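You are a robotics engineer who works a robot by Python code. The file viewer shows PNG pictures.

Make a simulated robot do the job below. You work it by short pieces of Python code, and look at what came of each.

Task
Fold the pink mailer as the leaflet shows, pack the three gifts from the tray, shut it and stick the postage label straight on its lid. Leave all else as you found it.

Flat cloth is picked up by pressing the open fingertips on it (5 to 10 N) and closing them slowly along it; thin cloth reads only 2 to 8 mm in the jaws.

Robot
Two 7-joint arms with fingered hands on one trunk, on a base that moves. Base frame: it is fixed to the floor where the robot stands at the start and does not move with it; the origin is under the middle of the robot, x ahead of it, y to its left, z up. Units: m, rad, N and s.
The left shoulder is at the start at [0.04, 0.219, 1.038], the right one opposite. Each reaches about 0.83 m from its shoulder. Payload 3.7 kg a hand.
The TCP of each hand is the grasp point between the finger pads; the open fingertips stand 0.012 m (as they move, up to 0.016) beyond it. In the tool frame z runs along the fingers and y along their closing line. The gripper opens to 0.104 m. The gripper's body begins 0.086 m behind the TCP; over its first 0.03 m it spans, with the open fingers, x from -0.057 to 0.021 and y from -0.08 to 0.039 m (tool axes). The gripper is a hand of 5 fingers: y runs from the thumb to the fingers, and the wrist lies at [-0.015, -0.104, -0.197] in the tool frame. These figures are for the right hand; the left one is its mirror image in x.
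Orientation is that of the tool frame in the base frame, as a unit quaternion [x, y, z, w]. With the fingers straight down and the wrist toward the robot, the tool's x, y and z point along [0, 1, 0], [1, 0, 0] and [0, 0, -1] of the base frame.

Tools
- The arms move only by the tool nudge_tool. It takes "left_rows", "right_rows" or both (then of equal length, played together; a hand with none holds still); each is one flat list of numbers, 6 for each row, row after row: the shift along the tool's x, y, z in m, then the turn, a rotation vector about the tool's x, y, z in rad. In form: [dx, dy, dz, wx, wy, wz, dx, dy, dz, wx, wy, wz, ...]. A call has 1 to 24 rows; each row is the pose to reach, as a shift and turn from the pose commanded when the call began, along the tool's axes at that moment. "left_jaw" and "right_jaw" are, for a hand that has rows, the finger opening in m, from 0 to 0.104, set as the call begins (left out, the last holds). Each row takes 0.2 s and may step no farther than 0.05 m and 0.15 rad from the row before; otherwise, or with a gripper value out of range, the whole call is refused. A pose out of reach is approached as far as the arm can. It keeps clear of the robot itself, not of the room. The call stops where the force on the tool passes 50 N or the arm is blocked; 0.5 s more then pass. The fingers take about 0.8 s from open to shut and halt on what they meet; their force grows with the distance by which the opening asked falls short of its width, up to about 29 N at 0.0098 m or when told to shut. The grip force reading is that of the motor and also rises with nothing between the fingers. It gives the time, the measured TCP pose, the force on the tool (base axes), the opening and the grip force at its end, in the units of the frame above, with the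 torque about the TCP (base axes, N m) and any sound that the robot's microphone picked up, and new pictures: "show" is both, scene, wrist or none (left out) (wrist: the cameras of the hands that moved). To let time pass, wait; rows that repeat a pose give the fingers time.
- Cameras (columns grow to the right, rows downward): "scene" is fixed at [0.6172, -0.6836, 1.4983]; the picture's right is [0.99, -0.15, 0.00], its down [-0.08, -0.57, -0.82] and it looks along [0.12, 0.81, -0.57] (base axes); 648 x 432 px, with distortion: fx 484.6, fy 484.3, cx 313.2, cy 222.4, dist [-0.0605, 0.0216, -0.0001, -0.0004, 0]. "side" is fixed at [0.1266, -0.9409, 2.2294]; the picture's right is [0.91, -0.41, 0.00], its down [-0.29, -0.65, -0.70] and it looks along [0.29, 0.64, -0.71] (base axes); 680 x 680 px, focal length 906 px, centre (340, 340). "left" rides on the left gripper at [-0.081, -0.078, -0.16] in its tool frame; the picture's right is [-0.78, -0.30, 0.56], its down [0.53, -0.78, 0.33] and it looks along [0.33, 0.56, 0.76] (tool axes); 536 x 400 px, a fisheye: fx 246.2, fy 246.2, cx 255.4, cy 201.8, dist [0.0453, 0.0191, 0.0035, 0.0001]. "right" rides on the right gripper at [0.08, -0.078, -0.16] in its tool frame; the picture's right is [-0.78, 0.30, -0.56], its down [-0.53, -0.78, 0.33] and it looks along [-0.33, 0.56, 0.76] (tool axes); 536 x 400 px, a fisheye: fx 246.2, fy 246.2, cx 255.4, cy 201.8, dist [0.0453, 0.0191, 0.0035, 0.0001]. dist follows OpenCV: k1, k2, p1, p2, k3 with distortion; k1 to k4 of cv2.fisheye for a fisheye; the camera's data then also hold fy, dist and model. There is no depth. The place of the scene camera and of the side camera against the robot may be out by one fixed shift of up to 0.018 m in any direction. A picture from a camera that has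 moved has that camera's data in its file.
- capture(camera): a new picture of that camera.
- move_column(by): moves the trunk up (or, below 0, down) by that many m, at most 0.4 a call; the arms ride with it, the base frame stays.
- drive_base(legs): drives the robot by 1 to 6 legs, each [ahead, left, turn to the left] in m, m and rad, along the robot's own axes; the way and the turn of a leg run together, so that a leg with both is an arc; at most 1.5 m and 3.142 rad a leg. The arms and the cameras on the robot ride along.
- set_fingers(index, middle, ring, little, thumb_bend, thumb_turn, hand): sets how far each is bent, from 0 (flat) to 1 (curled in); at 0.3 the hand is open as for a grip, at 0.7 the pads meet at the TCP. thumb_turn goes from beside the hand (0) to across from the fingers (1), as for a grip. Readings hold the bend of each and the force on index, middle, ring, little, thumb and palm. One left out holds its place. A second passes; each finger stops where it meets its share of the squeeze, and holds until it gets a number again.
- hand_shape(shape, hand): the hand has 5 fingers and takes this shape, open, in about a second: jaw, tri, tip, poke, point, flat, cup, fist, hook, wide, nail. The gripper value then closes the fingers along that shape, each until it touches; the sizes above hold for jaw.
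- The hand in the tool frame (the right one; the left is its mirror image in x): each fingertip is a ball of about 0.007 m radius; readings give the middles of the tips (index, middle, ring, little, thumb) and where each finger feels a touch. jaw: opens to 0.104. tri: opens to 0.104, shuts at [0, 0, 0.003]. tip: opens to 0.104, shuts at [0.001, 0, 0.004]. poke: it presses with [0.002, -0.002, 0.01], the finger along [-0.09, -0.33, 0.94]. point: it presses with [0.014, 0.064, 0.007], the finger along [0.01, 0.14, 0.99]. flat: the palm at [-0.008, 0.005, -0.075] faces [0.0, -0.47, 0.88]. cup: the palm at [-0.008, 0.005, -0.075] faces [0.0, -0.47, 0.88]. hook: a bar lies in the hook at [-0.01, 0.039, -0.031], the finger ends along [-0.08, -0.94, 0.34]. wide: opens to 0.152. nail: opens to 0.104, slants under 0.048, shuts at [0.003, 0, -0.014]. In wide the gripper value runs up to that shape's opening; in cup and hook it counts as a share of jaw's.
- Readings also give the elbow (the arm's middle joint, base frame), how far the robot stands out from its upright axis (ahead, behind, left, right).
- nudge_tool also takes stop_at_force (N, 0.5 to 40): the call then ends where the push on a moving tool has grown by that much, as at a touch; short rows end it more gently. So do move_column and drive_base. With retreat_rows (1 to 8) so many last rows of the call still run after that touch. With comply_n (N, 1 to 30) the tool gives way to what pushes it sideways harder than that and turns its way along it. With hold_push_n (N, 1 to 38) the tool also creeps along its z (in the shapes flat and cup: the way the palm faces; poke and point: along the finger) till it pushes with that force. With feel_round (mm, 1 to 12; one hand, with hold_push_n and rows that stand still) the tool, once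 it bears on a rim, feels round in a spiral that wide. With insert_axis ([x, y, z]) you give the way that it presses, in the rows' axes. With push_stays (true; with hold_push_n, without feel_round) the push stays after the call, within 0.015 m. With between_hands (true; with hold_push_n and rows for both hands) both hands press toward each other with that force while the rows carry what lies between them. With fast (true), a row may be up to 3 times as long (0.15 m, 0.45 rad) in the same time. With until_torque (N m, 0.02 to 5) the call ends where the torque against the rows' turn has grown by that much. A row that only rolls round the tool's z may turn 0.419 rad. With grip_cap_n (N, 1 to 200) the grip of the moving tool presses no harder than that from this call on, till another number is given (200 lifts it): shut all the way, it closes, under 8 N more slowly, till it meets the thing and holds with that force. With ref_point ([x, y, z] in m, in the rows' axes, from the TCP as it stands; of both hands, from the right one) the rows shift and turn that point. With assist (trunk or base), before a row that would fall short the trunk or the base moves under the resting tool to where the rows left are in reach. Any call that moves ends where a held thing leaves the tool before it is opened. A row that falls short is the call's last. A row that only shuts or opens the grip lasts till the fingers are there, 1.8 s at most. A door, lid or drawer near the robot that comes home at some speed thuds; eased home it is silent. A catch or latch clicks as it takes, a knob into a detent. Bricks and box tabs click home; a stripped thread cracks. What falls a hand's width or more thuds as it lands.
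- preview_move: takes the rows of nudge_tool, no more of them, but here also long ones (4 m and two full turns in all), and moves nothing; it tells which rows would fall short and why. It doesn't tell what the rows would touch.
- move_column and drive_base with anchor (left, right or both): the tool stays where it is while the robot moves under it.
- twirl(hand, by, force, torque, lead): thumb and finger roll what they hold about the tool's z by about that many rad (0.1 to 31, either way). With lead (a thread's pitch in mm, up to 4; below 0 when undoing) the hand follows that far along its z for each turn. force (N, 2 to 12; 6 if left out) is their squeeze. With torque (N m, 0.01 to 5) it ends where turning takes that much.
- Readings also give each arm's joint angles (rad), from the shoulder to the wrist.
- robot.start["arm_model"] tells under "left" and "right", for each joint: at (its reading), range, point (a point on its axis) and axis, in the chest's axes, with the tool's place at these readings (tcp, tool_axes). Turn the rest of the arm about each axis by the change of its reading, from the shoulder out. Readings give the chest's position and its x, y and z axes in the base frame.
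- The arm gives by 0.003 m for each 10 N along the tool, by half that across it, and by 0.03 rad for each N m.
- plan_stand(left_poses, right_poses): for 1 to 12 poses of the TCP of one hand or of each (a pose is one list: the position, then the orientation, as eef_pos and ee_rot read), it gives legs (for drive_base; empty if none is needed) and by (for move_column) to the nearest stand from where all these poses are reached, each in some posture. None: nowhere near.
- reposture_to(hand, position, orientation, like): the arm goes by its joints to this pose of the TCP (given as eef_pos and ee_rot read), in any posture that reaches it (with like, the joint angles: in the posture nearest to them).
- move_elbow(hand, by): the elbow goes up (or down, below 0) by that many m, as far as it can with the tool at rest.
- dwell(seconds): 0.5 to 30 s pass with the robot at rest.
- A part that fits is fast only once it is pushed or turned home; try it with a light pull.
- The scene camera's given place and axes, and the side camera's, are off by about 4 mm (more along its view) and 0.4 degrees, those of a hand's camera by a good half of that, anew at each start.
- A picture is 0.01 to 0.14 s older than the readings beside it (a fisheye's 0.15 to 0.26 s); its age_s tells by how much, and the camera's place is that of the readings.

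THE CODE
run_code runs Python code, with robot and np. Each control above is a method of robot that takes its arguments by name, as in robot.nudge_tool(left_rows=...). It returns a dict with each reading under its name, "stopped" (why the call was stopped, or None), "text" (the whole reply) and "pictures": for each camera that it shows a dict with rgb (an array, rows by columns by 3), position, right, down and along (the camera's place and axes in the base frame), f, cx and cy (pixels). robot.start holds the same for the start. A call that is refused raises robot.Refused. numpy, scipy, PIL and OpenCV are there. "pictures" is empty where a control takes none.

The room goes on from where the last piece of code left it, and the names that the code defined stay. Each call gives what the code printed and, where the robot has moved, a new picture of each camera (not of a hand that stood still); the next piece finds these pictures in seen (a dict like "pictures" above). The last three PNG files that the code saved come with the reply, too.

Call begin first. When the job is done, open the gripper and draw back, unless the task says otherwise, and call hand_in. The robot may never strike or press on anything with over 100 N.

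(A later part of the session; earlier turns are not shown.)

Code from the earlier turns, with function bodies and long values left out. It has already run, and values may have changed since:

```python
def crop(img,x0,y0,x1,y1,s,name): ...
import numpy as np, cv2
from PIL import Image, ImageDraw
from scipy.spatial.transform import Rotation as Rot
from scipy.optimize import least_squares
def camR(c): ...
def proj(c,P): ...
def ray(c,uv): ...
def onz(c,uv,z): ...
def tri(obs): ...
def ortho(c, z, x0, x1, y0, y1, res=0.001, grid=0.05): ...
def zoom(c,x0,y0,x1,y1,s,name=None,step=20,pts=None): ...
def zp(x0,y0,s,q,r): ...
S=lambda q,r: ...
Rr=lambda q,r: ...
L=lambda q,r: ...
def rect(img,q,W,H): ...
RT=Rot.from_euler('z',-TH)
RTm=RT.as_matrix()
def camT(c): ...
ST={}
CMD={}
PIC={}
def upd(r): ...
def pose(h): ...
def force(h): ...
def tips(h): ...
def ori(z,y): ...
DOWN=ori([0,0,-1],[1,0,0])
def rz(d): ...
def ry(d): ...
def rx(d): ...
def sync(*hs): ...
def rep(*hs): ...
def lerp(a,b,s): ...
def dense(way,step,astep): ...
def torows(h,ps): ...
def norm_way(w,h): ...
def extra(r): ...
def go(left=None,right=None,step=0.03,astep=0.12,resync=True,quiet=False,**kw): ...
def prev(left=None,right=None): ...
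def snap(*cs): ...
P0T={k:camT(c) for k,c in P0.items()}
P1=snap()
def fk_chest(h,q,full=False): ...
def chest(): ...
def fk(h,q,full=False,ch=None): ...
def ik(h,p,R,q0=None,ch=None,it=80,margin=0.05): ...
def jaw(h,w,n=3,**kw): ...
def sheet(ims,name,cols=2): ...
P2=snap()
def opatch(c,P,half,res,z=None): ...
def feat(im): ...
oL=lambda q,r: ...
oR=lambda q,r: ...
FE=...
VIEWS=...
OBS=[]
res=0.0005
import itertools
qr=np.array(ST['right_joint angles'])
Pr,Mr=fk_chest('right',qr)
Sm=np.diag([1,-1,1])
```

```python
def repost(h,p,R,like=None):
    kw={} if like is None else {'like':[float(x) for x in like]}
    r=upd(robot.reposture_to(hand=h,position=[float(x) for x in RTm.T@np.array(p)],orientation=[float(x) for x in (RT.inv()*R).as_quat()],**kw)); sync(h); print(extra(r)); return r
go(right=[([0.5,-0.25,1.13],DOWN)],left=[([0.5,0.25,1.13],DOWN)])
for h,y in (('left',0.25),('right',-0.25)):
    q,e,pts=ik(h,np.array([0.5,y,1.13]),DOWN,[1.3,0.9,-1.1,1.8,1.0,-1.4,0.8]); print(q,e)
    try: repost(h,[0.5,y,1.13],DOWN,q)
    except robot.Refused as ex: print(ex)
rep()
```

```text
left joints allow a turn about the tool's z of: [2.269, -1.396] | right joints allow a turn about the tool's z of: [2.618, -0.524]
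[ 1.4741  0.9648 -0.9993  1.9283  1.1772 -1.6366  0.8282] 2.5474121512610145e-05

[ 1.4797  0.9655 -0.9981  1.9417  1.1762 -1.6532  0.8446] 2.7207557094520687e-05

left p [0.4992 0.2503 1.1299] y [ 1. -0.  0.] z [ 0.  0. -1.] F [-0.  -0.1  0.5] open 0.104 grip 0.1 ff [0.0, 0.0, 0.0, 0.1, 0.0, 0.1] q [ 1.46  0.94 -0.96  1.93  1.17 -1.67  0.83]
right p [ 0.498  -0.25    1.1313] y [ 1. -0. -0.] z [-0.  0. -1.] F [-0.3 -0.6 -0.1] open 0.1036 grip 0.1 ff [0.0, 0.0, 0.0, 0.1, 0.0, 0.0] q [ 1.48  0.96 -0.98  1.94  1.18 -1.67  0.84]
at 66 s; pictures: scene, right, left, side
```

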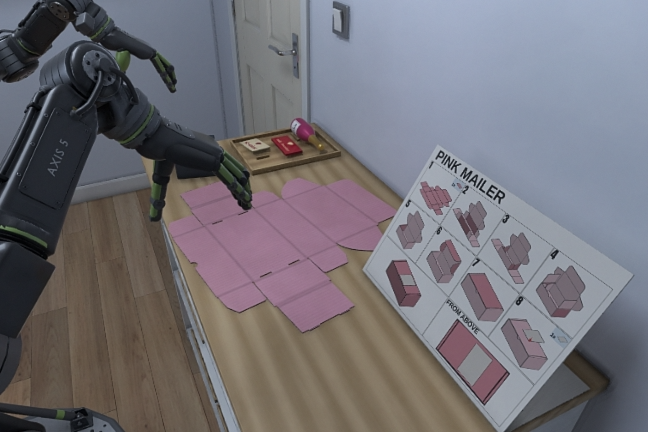

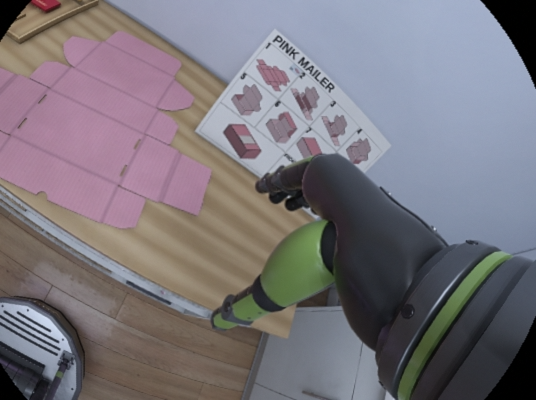

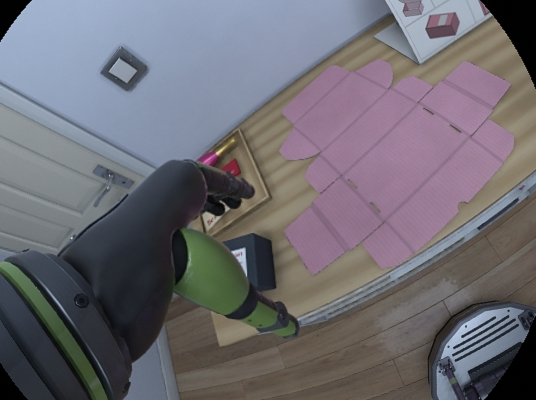

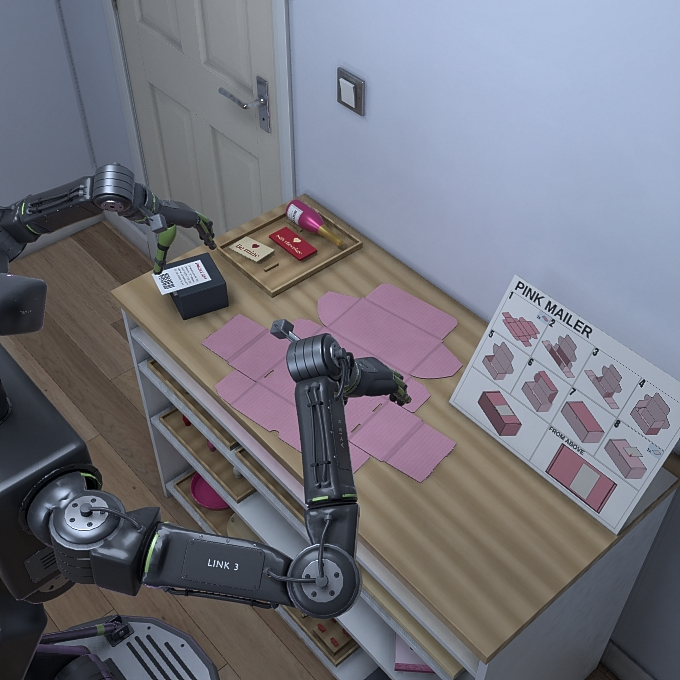

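```python
V=[]
upd(robot.dwell(seconds=0.5)); p=snap(); V+=[('left',p['left']),('right',p['right'])]
for pp,yaw in [([0.70,-0.03,0.98],80),([0.62,-0.06,0.95],35)]:
    go(right=(pp,rz(yaw)*DOWN),quiet=True); upd(robot.dwell(seconds=0.6)); p=snap('right'); V.append(('right',p['right'])); rep('right')
go(right=([0.55,-0.28,1.05],rz(20)*DOWN),quiet=True)
for pp,yaw in [([0.70,0.10,1.0],-80),([0.62,0.12,0.96],-35)]:
    go(left=(pp,rz(yaw)*DOWN),quiet=True); upd(robot.dwell(seconds=0.6)); p=snap('left'); V.append(('left',p['left'])); rep('left')
sheet([Image.fromarray(c['rgb']) for n,c in V[2:]],'a.png')
VIEWS+=V
```

```text
short right [-0.0252 -0.0259  0.0228]
right p [ 0.675  -0.0563  1.0023] y [ 0.34  0.94 -0.01] z [ 0.   -0.01 -1.  ] F [-0.4  0.3 -1. ] open 0.1036 grip 0.0 ff [0.1, 0.0, 0.0, 0.0, 0.0, 0.0] q [ 1.58 -0.08 -0.9   0.03  1.48 -1.32 -1.18]
right p [ 0.6168 -0.0598  0.9483] y [0.82 0.57 0.  ] z [ 0.  0. -1.] F [-0.2  0.2  0.1] open 0.1036 grip 0.0 ff [0.1, 0.0, 0.0, 0.0, 0.0, 0.0] q [ 1.17  0.39 -1.04  1.33  1.   -1.18  0.18]
short left [-0.0237  0.0209  0.0193]
left p [0.6763 0.1208 1.0193] y [ 0.36 -0.93 -0.  ] z [-0. -0. -1.] F [-0.5 -0.2 -0.4] open 0.104 grip 0.1 ff [0.0, 0.0, 0.0, 0.0, 0.0, 0.0] q [ 1.56  0.08 -0.95  0.2   1.54 -1.4  -1.15]
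left p [0.6173 0.1185 0.9587] y [ 0.82 -0.58  0.  ] z [ 0. -0. -1.] F [-0.2 -0.3  0.8] open 0.104 grip 0.1 ff [0.1, 0.0, 0.1, 0.1, 0.0, 0.0] q [ 1.24  0.54 -1.12  1.36  1.15 -1.12  0.12]
at 82 s; pictures: scene, right, left, side, a.png
```

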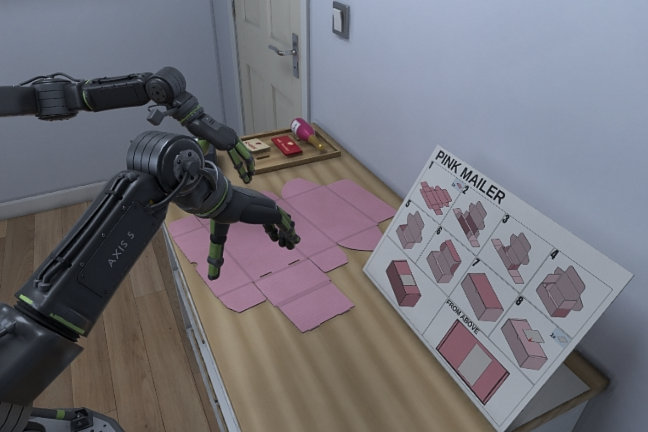

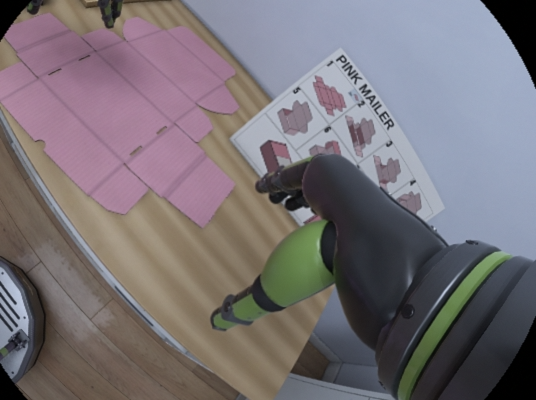

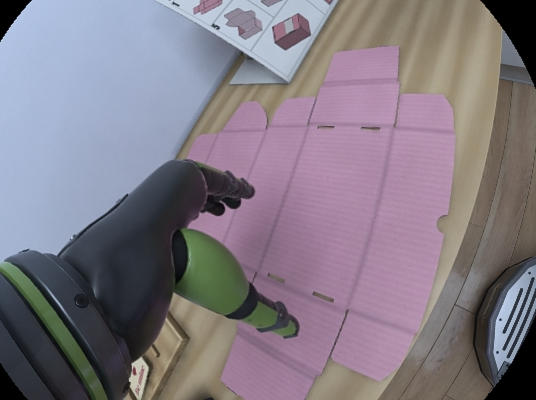

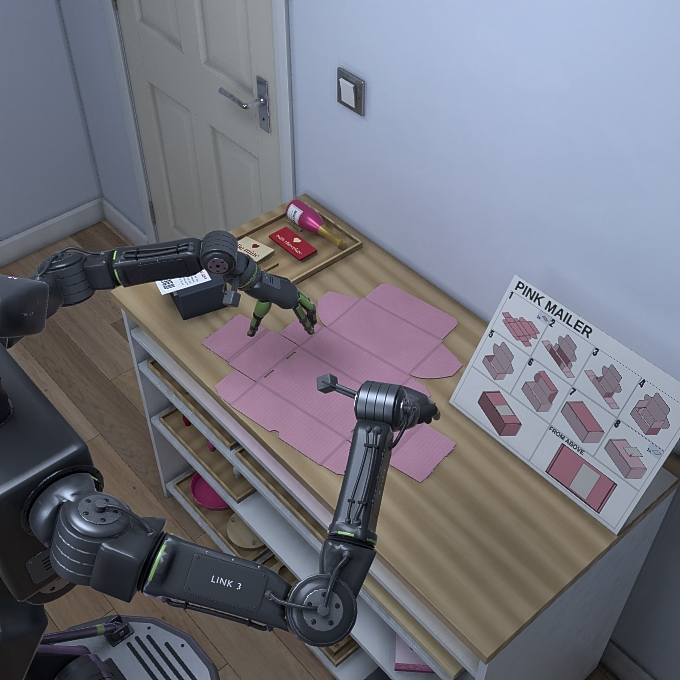

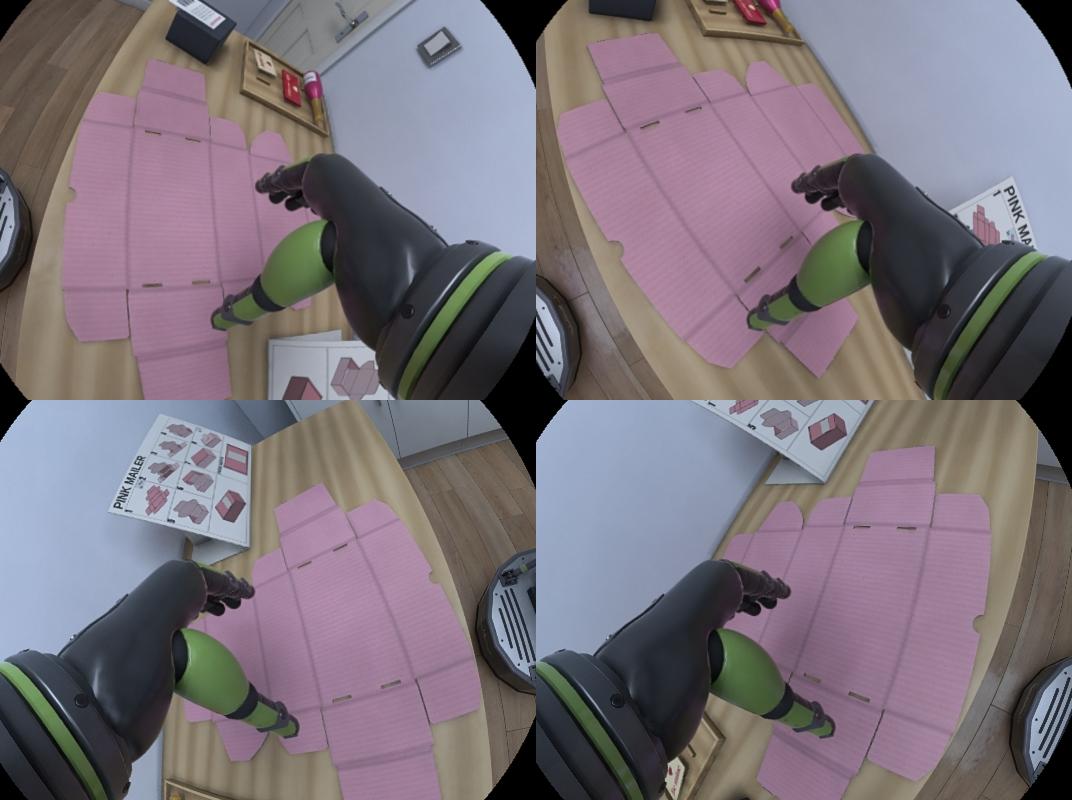

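```python
go(left=([0.52,0.22,1.08],rz(-20)*DOWN),quiet=True)
def shape(h,s,t=0.8):
    upd(robot.hand_shape(hand=h,shape=s)); 
    if t: upd(robot.dwell(seconds=t))
def fingers(h,t=0.8,**kw):
    upd(robot.set_fingers(hand=h,**kw))
    if t: upd(robot.dwell(seconds=t))
shape('right','poke'); print(ST['right_fingertips'])
go(right=([0.55,-0.28,0.86],rz(20)*DOWN),quiet=True)
go(right=([0.55,-0.28,0.82],rz(20)*DOWN),step=0.002,stop_at_force=2.0); rep('right'); print(tips('right')[0]); print(ST['text'])
upd(robot.dwell(seconds=0.5)); rep('right'); print(tips('right')[0])
Ptouch=snap(); touchtip=tips('right')[0]
go(right=([0.55,-0.28,0.90],rz(20)*DOWN),quiet=True)
```

```text
[[0.0015, 0.0009, 0.0026], [-0.0089, -0.0046, -0.0473], [-0.0253, -0.0069, -0.0551], [-0.0372, -0.0077, -0.0624], [0.0051, -0.0027, -0.0411]]
STOPPED: stopped in row 18 (right hand): the force on the tool changed by as much as was asked; the commanded pose now lies on the row's line, as far along as the tool got | right joints allow a turn about the tool's z of: [1.92, -1.571] | stopped in row 18 (right hand): the force on the tool changed by as much as was asked; the commanded pose now lies on the row's line, as far along as the tool got
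right p [ 0.5523 -0.2816  0.8299] y [0.94 0.34 0.  ] z [ 0.  0. -1.] F [-0.1 -0.1  0.1] open 0.0 grip 0.1 ff [0.0, 0.1, 0.0, 0.0, 0.1, 0.0] q [ 0.75  0.91 -0.92  1.57  0.98 -0.89  0.21]
[ 0.5509 -0.2799  0.8263]
t: 92.4
left_eef_pos: [0.4351, 0.359, 1.0824]
left_ee_rot: [0.727, 0.687, -0.001, -0.002]
left_contact_force: [-0.1, -1.2, 0.5]
left_torque: [0.0, 0.0, -0.01]
left_opening: 0.104
left_grasp_force: 0.1
left_shape: jaw
left_bend: [0.3, 0.3, 0.3, 0.3, 0.3, 0.97]
left_finger forces: [0.1, 0.1, 0.1, 0.0, 0.1, 0.0]
left_fingertips: [[-0.0054, 0.0576, 0.0032], [0.0111, 0.0592, 0.0044], [0.0281, 0.0595, -0.0001], [0.0436, 0.057, -0.0189], [-0.0005, -0.0586, 0.0018]]
left_joint angles: [1.34, 0.922, -0.972, 1.861, 1.232, -1.442, 0.49]
left_elbow: [0.0987, 0.5115, 1.1573]
right_eef_pos: [0.6095, -0.1132, 0.8299]
right_ee_rot: [0.45, 0.893, 0.0, 0.0]
right_contact_force: [-0.1, -0.1, 0.1]
right_torque: [-0.03, 0.0, 0.01]
right_opening: 0.0
right_grasp_force: 0.1
right_shape: poke
right_bend: [0.71, 0.93, 0.95, 0.96, 1.0, 1.0]
right_finger forces: [0.0, 0.1, 0.0, 0.0, 0.1, 0.0]
right_fingertips: [[0.0021, -0.0007, 0.0036], [-0.0089, -0.0046, -0.0473], [-0.0253, -0.0069, -0.0551], [-0.0372, -0.0077, -0.0624], [0.0051, -0.0027, -0.0411]]
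right_joint angles: [0.754, 0.913, -0.918, 1.569, 0.979, -0.89, 0.211]
right_elbow: [0.3155, -0.3854, 1.0517]
right joints allow a turn about the tool's z of: [1.92, -1.571]
trunk travel left (down, up): [-0.431, 0.041]
robot x, y, heading: [0.0011, 0.0009, 0.295]
stands out: [0.598, 0.321, 0.539, 0.537]
chest position: [0.0032, 0.0003, 1.1932]
chest axes: [[0.9574, 0.2889, -0.0024], [-0.2889, 0.9574, 0.0002], [0.0024, 0.0006, 1.0]]
stopped in row 18 (right hand): the force on the tool changed by as much as was asked; the commanded pose now lies on the row's line, as far along as the tool got
right p [ 0.5508 -0.2815  0.8298] y [0.94 0.34 0.  ] z [ 0. -0. -1.] F [ 0.  -0.6  1.9] open 0.0 grip 0.0 ff [1.3, 0.1, 0.0, 0.1, 0.1, 0.1] q [ 0.75  0.92 -0.92  1.57  0.98 -0.89  0.22]
[ 0.5499 -0.2792  0.8271]
at 94 s; pictures: scene, right, left, side
```

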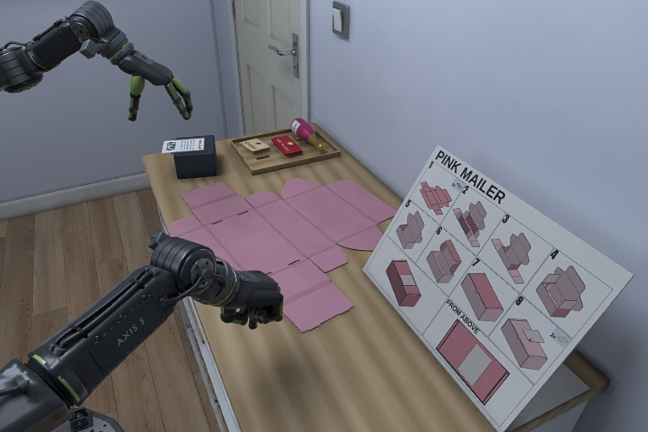

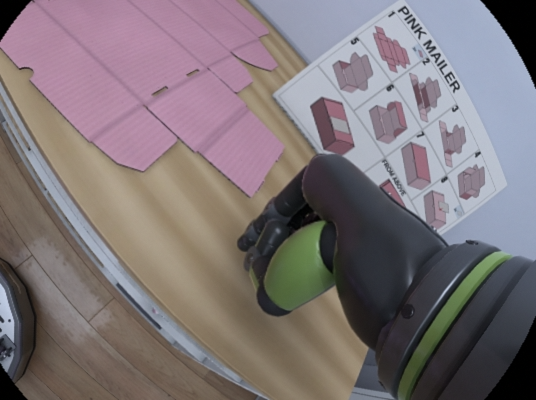

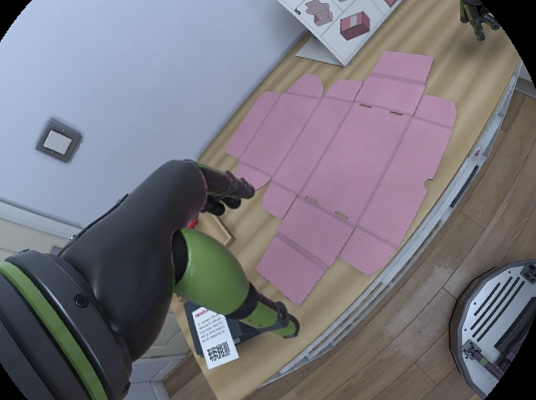

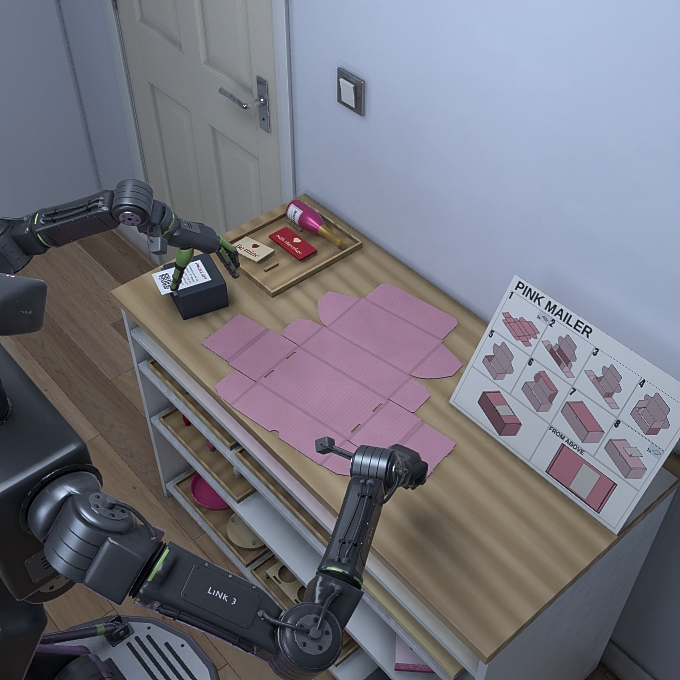

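```python
ZT=0.820
VIEWS+=[('left',Ptouch['left']),('right',Ptouch['right'])]
def match_all(cams,FEp,ref,off=None,thr=0.8):
    O=[]
    for k,P in FEp.items():
        t=opatch(ref[k],P,0.014,res)
        if t is None: continue
        t=feat(t)
        for vi,(n,c) in enumerate(cams):
            o=off(n) if off else np.zeros(3)
            im=opatch(c,P+o,0.026,res)
            if im is None: continue
            m=cv2.matchTemplate(feat(im),t,cv2.TM_CCOEFF_NORMED); _,mx,_,loc=cv2.minMaxLoc(m); cc=(m.shape[0]-1)/2
            if mx>thr and 0<loc[0]<m.shape[1]-1 and 0<loc[1]<m.shape[0]-1:
                O.append((k,vi,proj(c,P+o+np.array([-(loc[1]-cc)*res,-(loc[0]-cc)*res,0]))[0]))
    return O
OBS=match_all(VIEWS,{k:v[1] for k,v in FE.items()},{k:P2[v[0]] for k,v in FE.items()},lambda n:np.array([-0.01,-0.004,0]) if n=='side' else np.zeros(3))
NAMES=['left','right','scene','side']; KEYS=list(FE)
def corr(c,x):
    c=dict(c); M=camR(c)   # rows: cam axes
    c['position']=c['position']+M.T@x[:3]
    M2=Rot.from_rotvec(x[3:6]).as_matrix()@M; c['right'],c['down'],c['along']=M2; return c
def resid(x):
    cc=x[:24].reshape(4,6); z=x[24]; pts=x[25:].reshape(-1,2); out=[]
    cams=[corr(c,cc[NAMES.index(n)]) for n,c in VIEWS]
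    for vi,c in enumerate(cams):
        o=[(KEYS.index(k),uv) for k,v,uv in OBS if v==vi]
        if not o: continue
        P=np.c_[pts[[i for i,_ in o]],np.full(len(o),z)]
        out.append(((proj(c,P)-np.array([u for _,u in o]))/0.5).ravel())
    sig=np.array([[.0025]*3+[.005]*3]*2+[[.012]*3+[.008]*3]*2)
    return np.r_[np.concatenate(out),(cc/sig).ravel(),(z-0.822)/0.0007]
x0=np.r_[np.zeros(24),0.822,np.array([FE[k][1][:2] for k in KEYS]).ravel()]
sol=least_squares(resid,x0,loss='soft_l1',x_scale=0.003)
CC=dict(zip(NAMES,sol.x[:24].reshape(4,6))); print(CC,sol.x[24],len(OBS),np.median(np.abs(sol.fun))*0.5)
PT=dict(zip(KEYS,sol.x[25:].reshape(-1,2)))
cen=(PT['FL']+PT['FR']+PT['BL']+PT['BR'])/4; d=(PT['FL']-PT['FR']+PT['BL']-PT['BR']); ang=np.arctan2(-d[0],d[1]); print(cen,np.degrees(ang))
for k in KEYS: print(k,Rot.from_euler('z',-ang).apply(np.r_[PT[k]-cen,0])[:2])
def camT(c,name=None):
    c=dict(c)
    if c.get('T'): return c
    for k in ('position','right','down','along'): c[k]=RTm@np.array(c[k],float)
    c['T']=True
    return corr(c,CC[name]) if name else c
def upd(r):
    ST.update({k:v for k,v in r.items() if k!='pictures'})
    for k,c in (r.get('pictures') or {}).items(): PIC[k]=camT(c,k)
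    return r
def snap(*cs):
    for c in (cs or ('scene','side','left','right')):
        r=robot.capture(camera=c); PIC[c]=camT(r['pictures'][c],c)
    return dict(PIC)
snap()
ortho(PIC['side'],0.822,0.42,1.08,-0.62,0.66,0.001).save('a.png')
```

```text
{'left': array([ 0.0006,  0.001 ,  0.0038, -0.0081,  0.0041,  0.0056]), 'right': array([ 0.0007,  0.0011,  0.0007,  0.0041, -0.0025,  0.0019]), 'scene': array([ 0.0098, -0.0015,  0.0081,  0.0032,  0.0064,  0.0007]), 'side': array([ 0.0017, -0.0037,  0.0017, -0.0016, -0.0026,  0.0006])} 0.8221971817644126 355 0.16242130949285638
[0.6515 0.0351] 10.062555594473743
FL [-0.0677  0.1222]
BL [0.0677 0.1222]
BR [ 0.0674 -0.1222]
FR [-0.0674 -0.1222]
sLB [0.0357 0.1177]
sLF [-0.0344  0.118 ]
sRB [ 0.036  -0.1164]
sRF [-0.0347 -0.1163]
notch [-0.1392 -0.0007]
tFL [-0.069   0.1808]
tFL2 [-0.1323  0.1818]
tFR [-0.0706 -0.1813]
tFR2 [-0.1322 -0.181 ]
tBR [ 0.0708 -0.1809]
tBR2 [ 0.1312 -0.1829]
tBL [0.0701 0.1829]
tBL2 [0.1324 0.1823]
inR [ 0.0604 -0.2948]
inL [0.0611 0.2928]
wL [0.2472 0.1863]
wR [ 0.2482 -0.186 ]
lidR [ 0.2808 -0.1083]
lidL [0.2804 0.1094]
hR [ 0.151 -0.116]
hL [0.1495 0.1172]
tuR [ 0.3504 -0.1031]
tuL [0.3514 0.101 ]
at 94 s; pictures: a.png
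```

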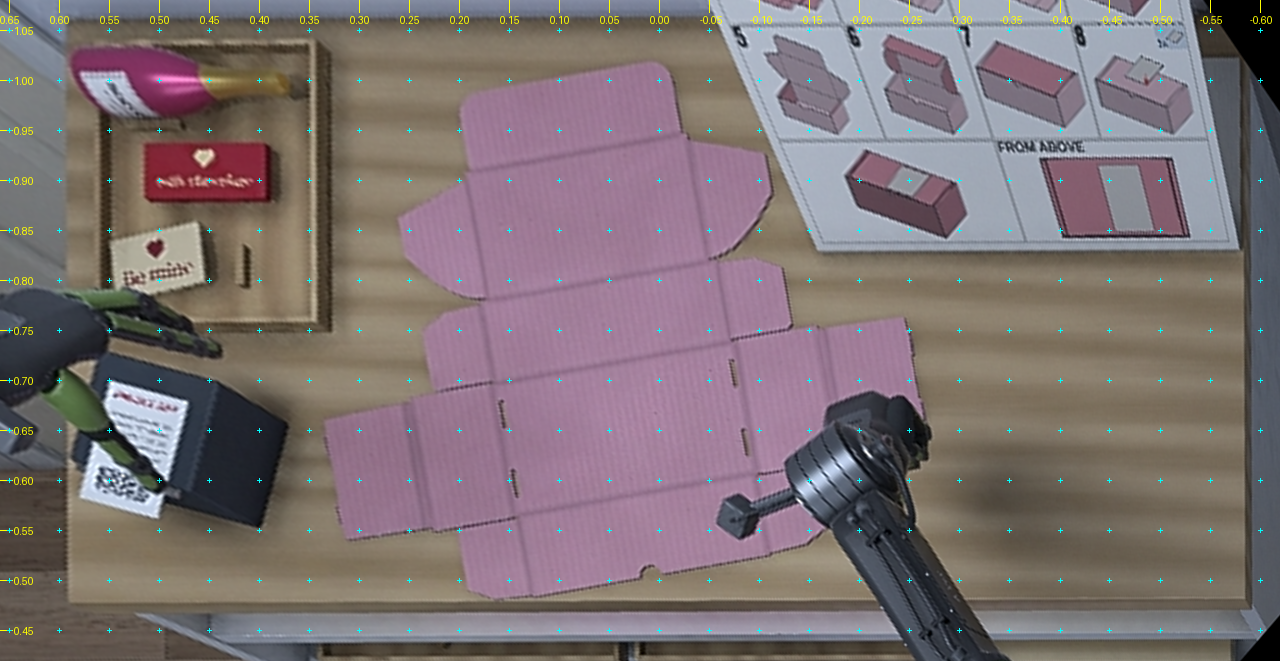

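```python
go(right=([0.50,-0.25,0.98],rz(20)*DOWN),quiet=True)
r=upd(robot.drive_base(legs=[[0.10,0,0]])); print(extra(r),r['robot x, y, heading'],r['stands out']); sync(); rep()
# hinged model, blank frame: a depth (to the lid), b width (left), c up
W2,L2,H=0.0675,0.124,0.0815
def hinge(p,ax,deg):
    M=np.eye(4); R=Rot.from_rotvec(np.array(ax,float)*np.radians(deg)).as_matrix(); p=np.array(p,float); M[:3,:3]=R; M[:3,3]=p-R@p; return M
BOX=dict(x=0.6515,y=0.0351,yaw=10.06,z=0.821,front=0,back=0,lid=0,tuck=0,tFL=0,tFR=0,tBL=0,tBR=0,oL=0,oR=0,sL=0,sR=0,iL=0,iR=0,wL=0,wR=0)
def frames(B):
    T={}; M=np.eye(4); M[:3,:3]=(rz(B['yaw'])*ry(B.get('pitch',0))*rx(B.get('roll',0))).as_matrix(); M[:3,3]=[B['x'],B['y'],B['z']]; T['floor']=M
    T['front']=M@hinge([-W2,0,0],[0,1,0],B['front']); T['back']=M@hinge([W2,0,0],[0,-1,0],B['back'])
    T['lid']=T['back']@hinge([0.150,0,0],[0,-1,0],B['lid']); T['tuck']=T['lid']@hinge([0.281,0,0],[0,-1,0],B['tuck'])
    for n,s in (('L',1),('R',-1)):
        T['tF'+n]=T['front']@hinge([0,s*0.1205,0],[s,0,0],B['tF'+n]); T['tB'+n]=T['back']@hinge([0,s*0.1205,0],[s,0,0],B['tB'+n])
        T['o'+n]=M@hinge([0,s*L2,0],[s,0,0],B['o'+n]); T['s'+n]=T['o'+n]@hinge([0,s*0.207,0],[s,0,0],B['s'+n]); T['i'+n]=T['s'+n]@hinge([0,s*0.214,0],[s,0,0],B['i'+n])
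        T['w'+n]=T['lid']@hinge([0,s*0.112,0],[s,0,0],B['w'+n])
    return T
POLY={'floor':[(-W2,-L2),(W2,-L2),(W2,L2),(-W2,L2)],'front':[(-W2,-.1205),(-W2,.1205),(-.149,.1205),(-.149,.01),(-.139,0),(-.149,-.01),(-.149,-.1205)],'back':[(W2,-.1205),(W2,.1205),(.150,.1205),(.150,-.1205)],
'lid':[(.15,-.112),(.15,.112),(.281,.112),(.281,-.112)],'tuck':[(.281,-.107),(.281,.107),(.343,.107),(.352,.103),(.356,.094),(.356,-.094),(.352,-.103),(.343,-.107)]}
for n,s in (('L',1),('R',-1)):
    POLY['tF'+n]=[(-.070,s*.1205),(-.070,s*.182),(-.131,s*.182),(-.146,s*.160),(-.147,s*.1205)]; POLY['tB'+n]=[(-a,b) for a,b in POLY['tF'+n]]
    POLY['o'+n]=[(-W2,s*L2),(W2,s*L2),(W2,s*.207),(-W2,s*.207)]; POLY['s'+n]=[(-.064,s*.207),(.064,s*.207),(.064,s*.214),(-.064,s*.214)]
    POLY['i'+n]=[(-.063,s*.214),(.063,s*.214),(.062,s*.293),(-.062,s*.293)]
    POLY['w'+n]=[(.151,s*.112),(.275,s*.112),(.248,s*.186),(.210,s*.186),(.185,s*.168),(.165,s*.147),(.155,s*.129)]
def bp(B,panel,a,b,c=0.0): return (frames(B)[panel]@np.array([a,b,c,1]))[:3]
def polys(B):
    T=frames(B); return {k:(np.c_[np.array(v),np.zeros(len(v)),np.ones(len(v))]@T[k].T)[:,:3] for k,v in POLY.items()}
def over(c,B,s=None,box=None,name=None,only=None,size=1000,pts=None,draw=True):
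    PP=polys(B)
    if box is None:
        uv=proj(c,np.vstack([v for k,v in PP.items() if only is None or k in only])); box=(*(uv.min(0)-20),*(uv.max(0)+20))
    Hh,Ww=c['rgb'].shape[:2]; x0,y0,x1,y1=max(0,int(box[0])),max(0,int(box[1])),min(Ww,int(box[2])),min(Hh,int(box[3]))
    s=s or size/max(x1-x0,y1-y0)
    im=zoom(c,x0,y0,x1,y1,s,pts=pts); d=ImageDraw.Draw(im)
    if draw:
      for k,v in PP.items():
        if only is not None and k not in only: continue
        for i in range(len(v)):
            a,b=v[i],v[(i+1)%len(v)]; n=max(2,int(np.linalg.norm(a-b)/0.004))
            for u,w in proj(c,a+(b-a)*np.linspace(0,1,n)[:,None]):
                q=(u-x0+.5)*s; r=(w-y0+.5)*s; d.rectangle([q-0.6,r-0.6,q+0.4,r+0.4],fill=(0,255,0))
    if name: im.save(name)
    im.info['z']=(x0,y0,s); return im
snap(); over(PIC['side'],BOX,name='a.png'); over(PIC['left'],BOX,name='b.png');
```

```text
[0.0991, 0.0278, 0.293] [0.6, 0.321, 0.539, 0.561]
left p [0.6216 0.2213 1.081 ] y [ 0.94 -0.34 -0.01] z [-0.  0. -1.] F [-0.5  0.4  0.3] open 0.104 grip 0.1 ff [0.0, 0.1, 0.0, 0.1, 0.1, 0.0] q [ 1.34  0.92 -0.97  1.86  1.23 -1.44  0.49]
right p [ 0.6035 -0.2468  0.9822] y [ 0.94  0.34 -0.  ] z [-0. -0. -1.] F [ 1.3  0.5 -0.1] open 0.0 grip 0.1 ff [0.0, 0.0, 0.0, 0.1, 0.0, 0.0] q [ 0.94  1.03 -0.81  1.96  1.08 -1.28  0.44]
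at 97 s; pictures: scene, right, left, side, a.png, b.png
```

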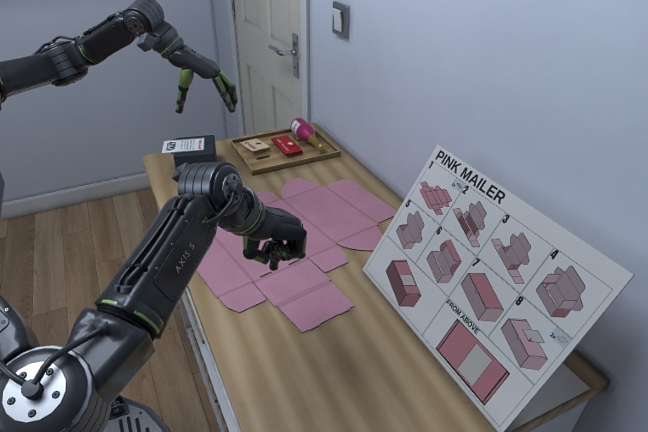

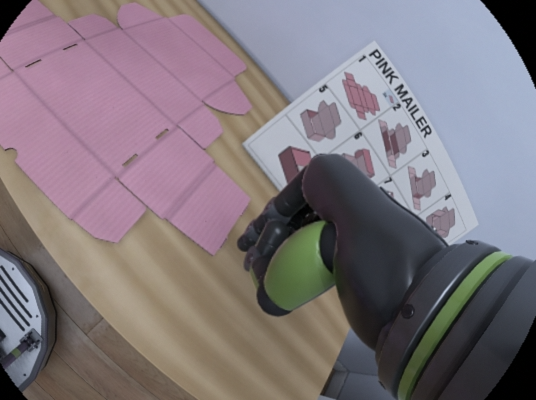

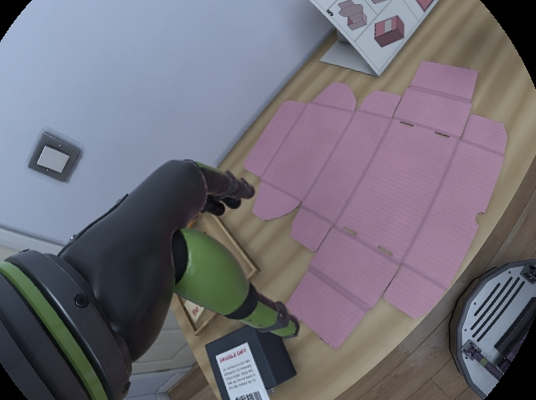

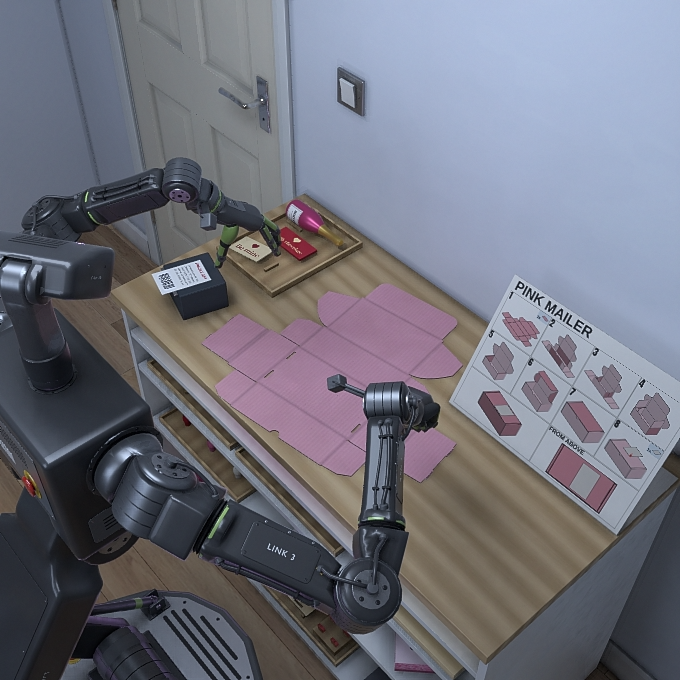

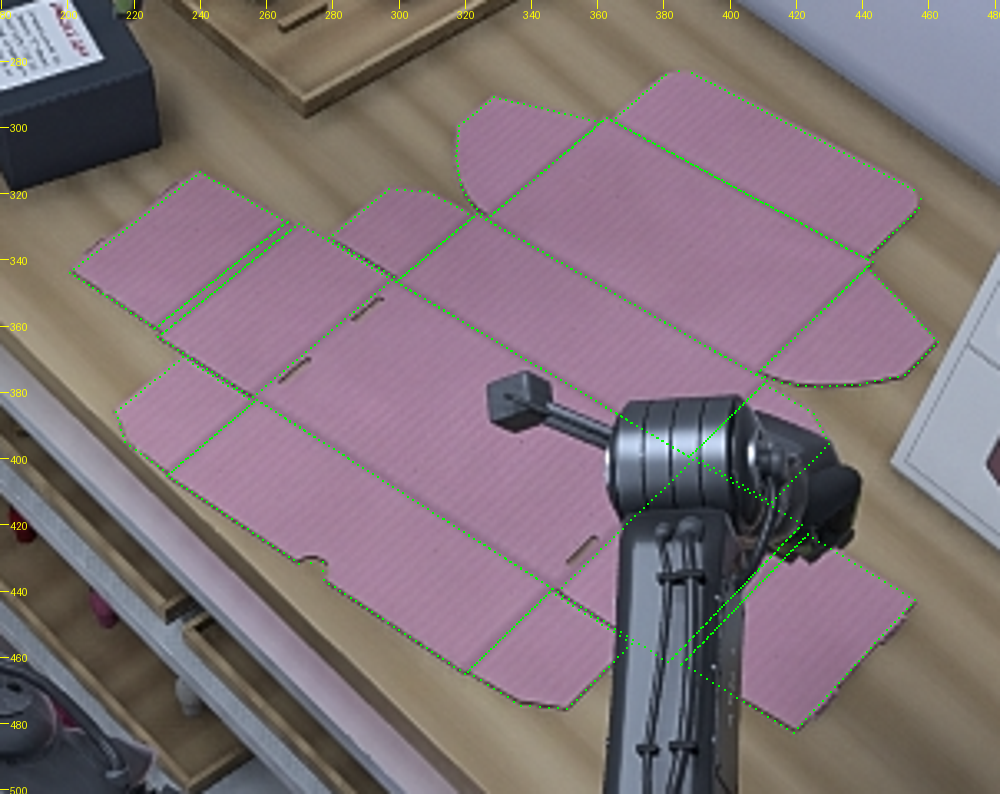

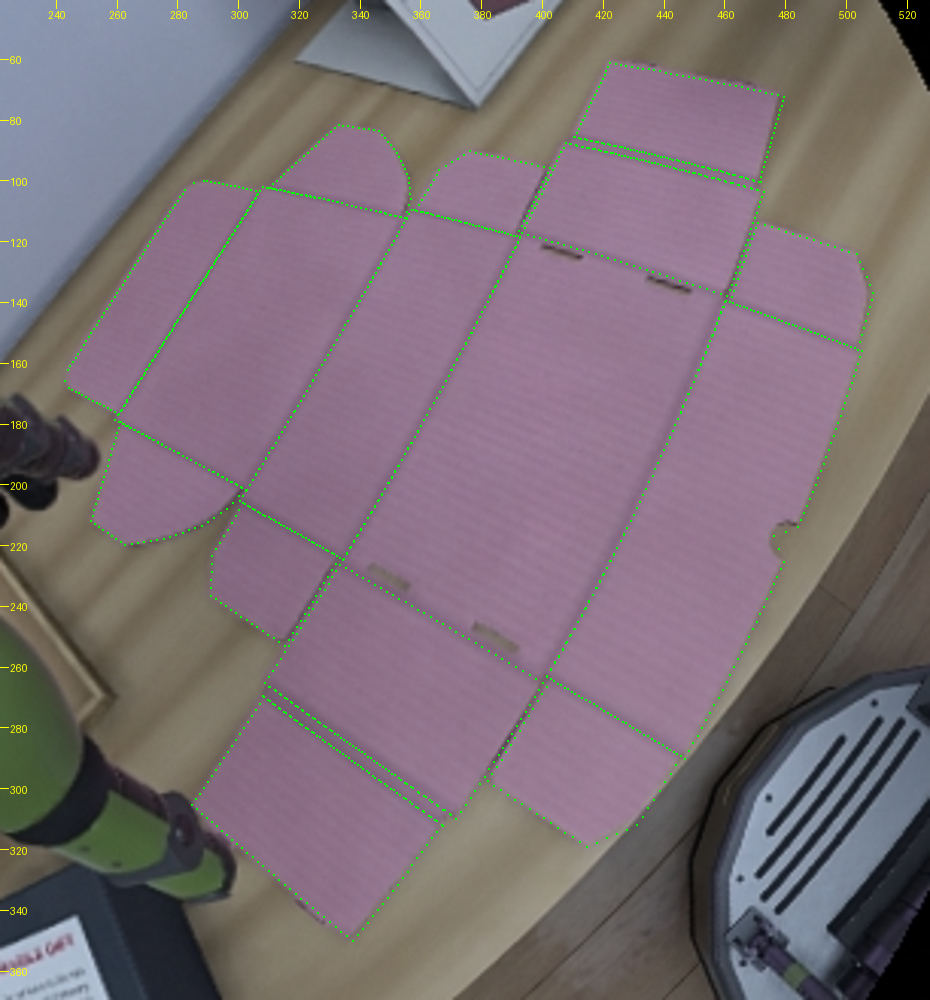

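```python
shape('left','poke',1.2)
def tipl(h,i=0): return np.array(ST[h+'_fingertips'][i])
print(tipl('left'),tipl('right'))
TP={'right':np.array([0.0021,-0.0007,0.0036]),'left':np.array([-0.0021,-0.0007,0.0036])}
def at(P,R,loc): return (np.array(P,float)-R.apply(loc),R)
RL=rz(-20)*DOWN; RR=rz(20)*DOWN
pl=bp(BOX,'floor',0.02,0.10); pr=bp(BOX,'floor',0.02,-0.10)
up=lambda p,z:np.array([p[0],p[1],z])
go(left=[at(up(pl,0.92),RL,TP['left']),at(up(pl,0.838),RL,TP['left'])],right=[at(up(pr,0.92),RR,TP['right']),at(up(pr,0.838),RR,TP['right'])],quiet=True)
def hold(hs,n=4,**kw):
    if isinstance(hs,str): hs=[hs]
    r=upd(robot.nudge_tool(**{h+'_rows':[0.0]*(6*n) for h in hs},**kw)); 
    if r['stopped']: print('STOPPED',r['stopped'])
    return r
r=hold(['left','right'],8,hold_push_n=4); print(extra(r)); rep(); print(tips('left')[0],tips('right')[0])
```

```text
[-0.0021  0.0002  0.0032] [0.0019 0.0009 0.0028]
left joints allow a turn about the tool's z of: [1.92, -2.618] | right joints allow a turn about the tool's z of: [1.92, -1.396]
left p [0.6502 0.1412 0.8331] y [ 0.94 -0.34  0.01] z [ 0.01 -0.   -1.  ] F [ 0.6 -0.4  5.2] open 0.0001 grip 0.1 ff [4.8, 0.0, 0.0, 0.0, 0.0, 0.1] q [ 0.94  0.67 -1.2   1.64  0.72 -1.    0.64]
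right p [ 0.6861 -0.0649  0.8336] y [0.94 0.34 0.  ] z [ 0.  0. -1.] F [1.3 0.6 3.5] open 0.0 grip 0.0 ff [3.8, 0.1, 0.1, 0.1, 0.1, 0.1] q [ 0.92  0.4  -1.08  1.43  0.61 -1.09  0.57]
[0.6497 0.1391 0.8299] [ 0.6863 -0.0628  0.8308]
at 105 s; pictures: scene, right, left, side
```

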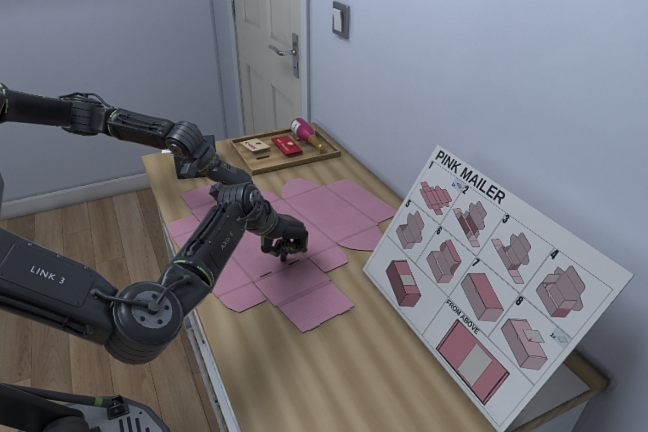

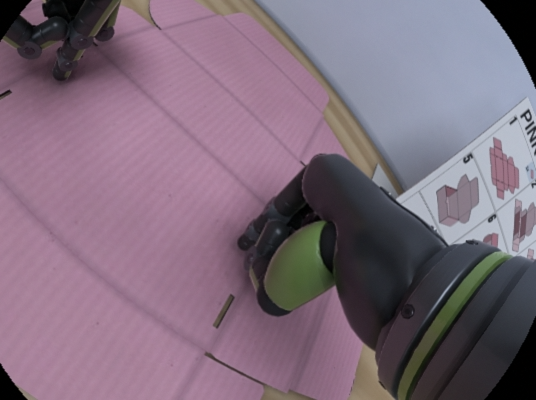

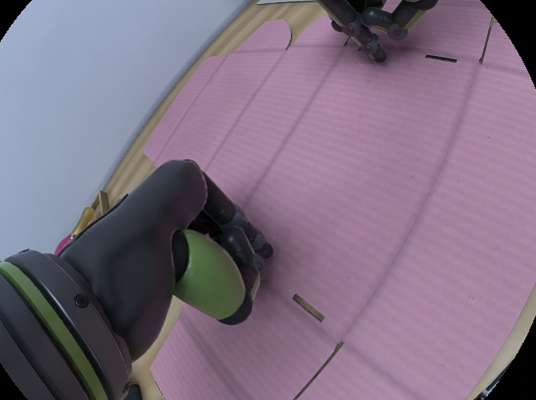

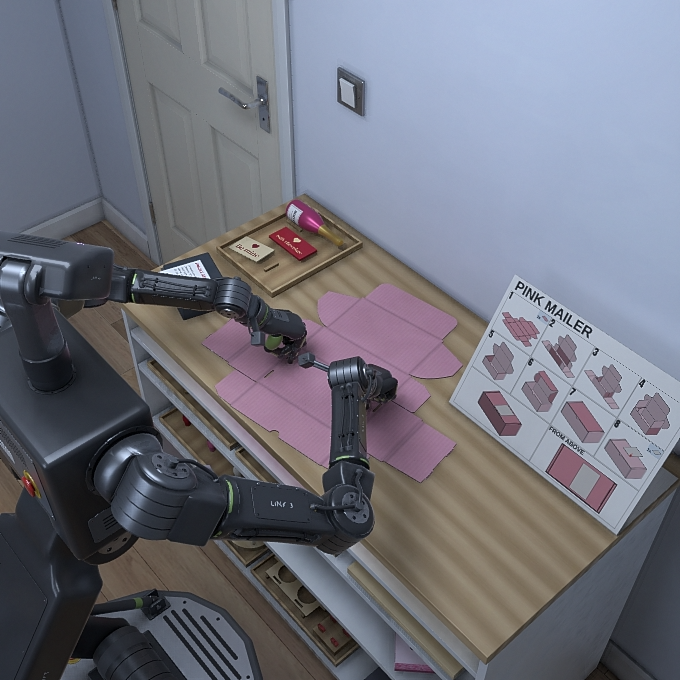

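```python
def slide(B,targets,hs=('left','right'),f=4,step=0.008):
    sync(*hs); F0=frames(B)['floor']; way={h:[] for h in hs}
    for t in targets:
        B2=dict(B,x=t[0],y=t[1],yaw=t[2]); D=frames(B2)['floor']@np.linalg.inv(F0)
        for h in hs: way[h].append((D[:3,:3]@CMD[h][0]+D[:3,3],Rot.from_matrix(D[:3,:3])*CMD[h][1]))
    go(**way,step=step,astep=0.03,hold_push_n=f,quiet=True); B.update(x=t[0],y=t[1],yaw=t[2]); sync(*hs)
slide(BOX,[(0.575,0.035,6),(0.555,0.02,2),(0.555,0.0,0)]); rep(); print(tips('left')[0],tips('right')[0])
snap(); over(PIC['side'],BOX,name='a.png'); over(PIC['scene'],BOX,name='b.png');
```

```text
left p [0.5718 0.1059 0.833 ] y [ 0.87 -0.5   0.  ] z [ 0. -0. -1.] F [-1.1  2.4  7.1] open 0.0001 grip 0.1 ff [7.1, 0.1, 0.0, 0.0, 0.0, 0.0] q [ 0.86  0.74 -1.23  1.9   0.67 -1.04  0.64]
right p [ 0.5708 -0.1045  0.834 ] y [0.98 0.18 0.  ] z [ 0.  0. -1.] F [-0.   0.9  3.2] open 0.0 grip 0.1 ff [2.9, 0.1, 0.0, 0.0, 0.0, 0.0] q [ 0.69  0.62 -1.04  1.96  0.39 -1.34  0.92]
[0.5698 0.1044 0.8299] [ 0.5696 -0.1023  0.8308]
at 109 s; pictures: scene, right, left, side, a.png, b.png
```

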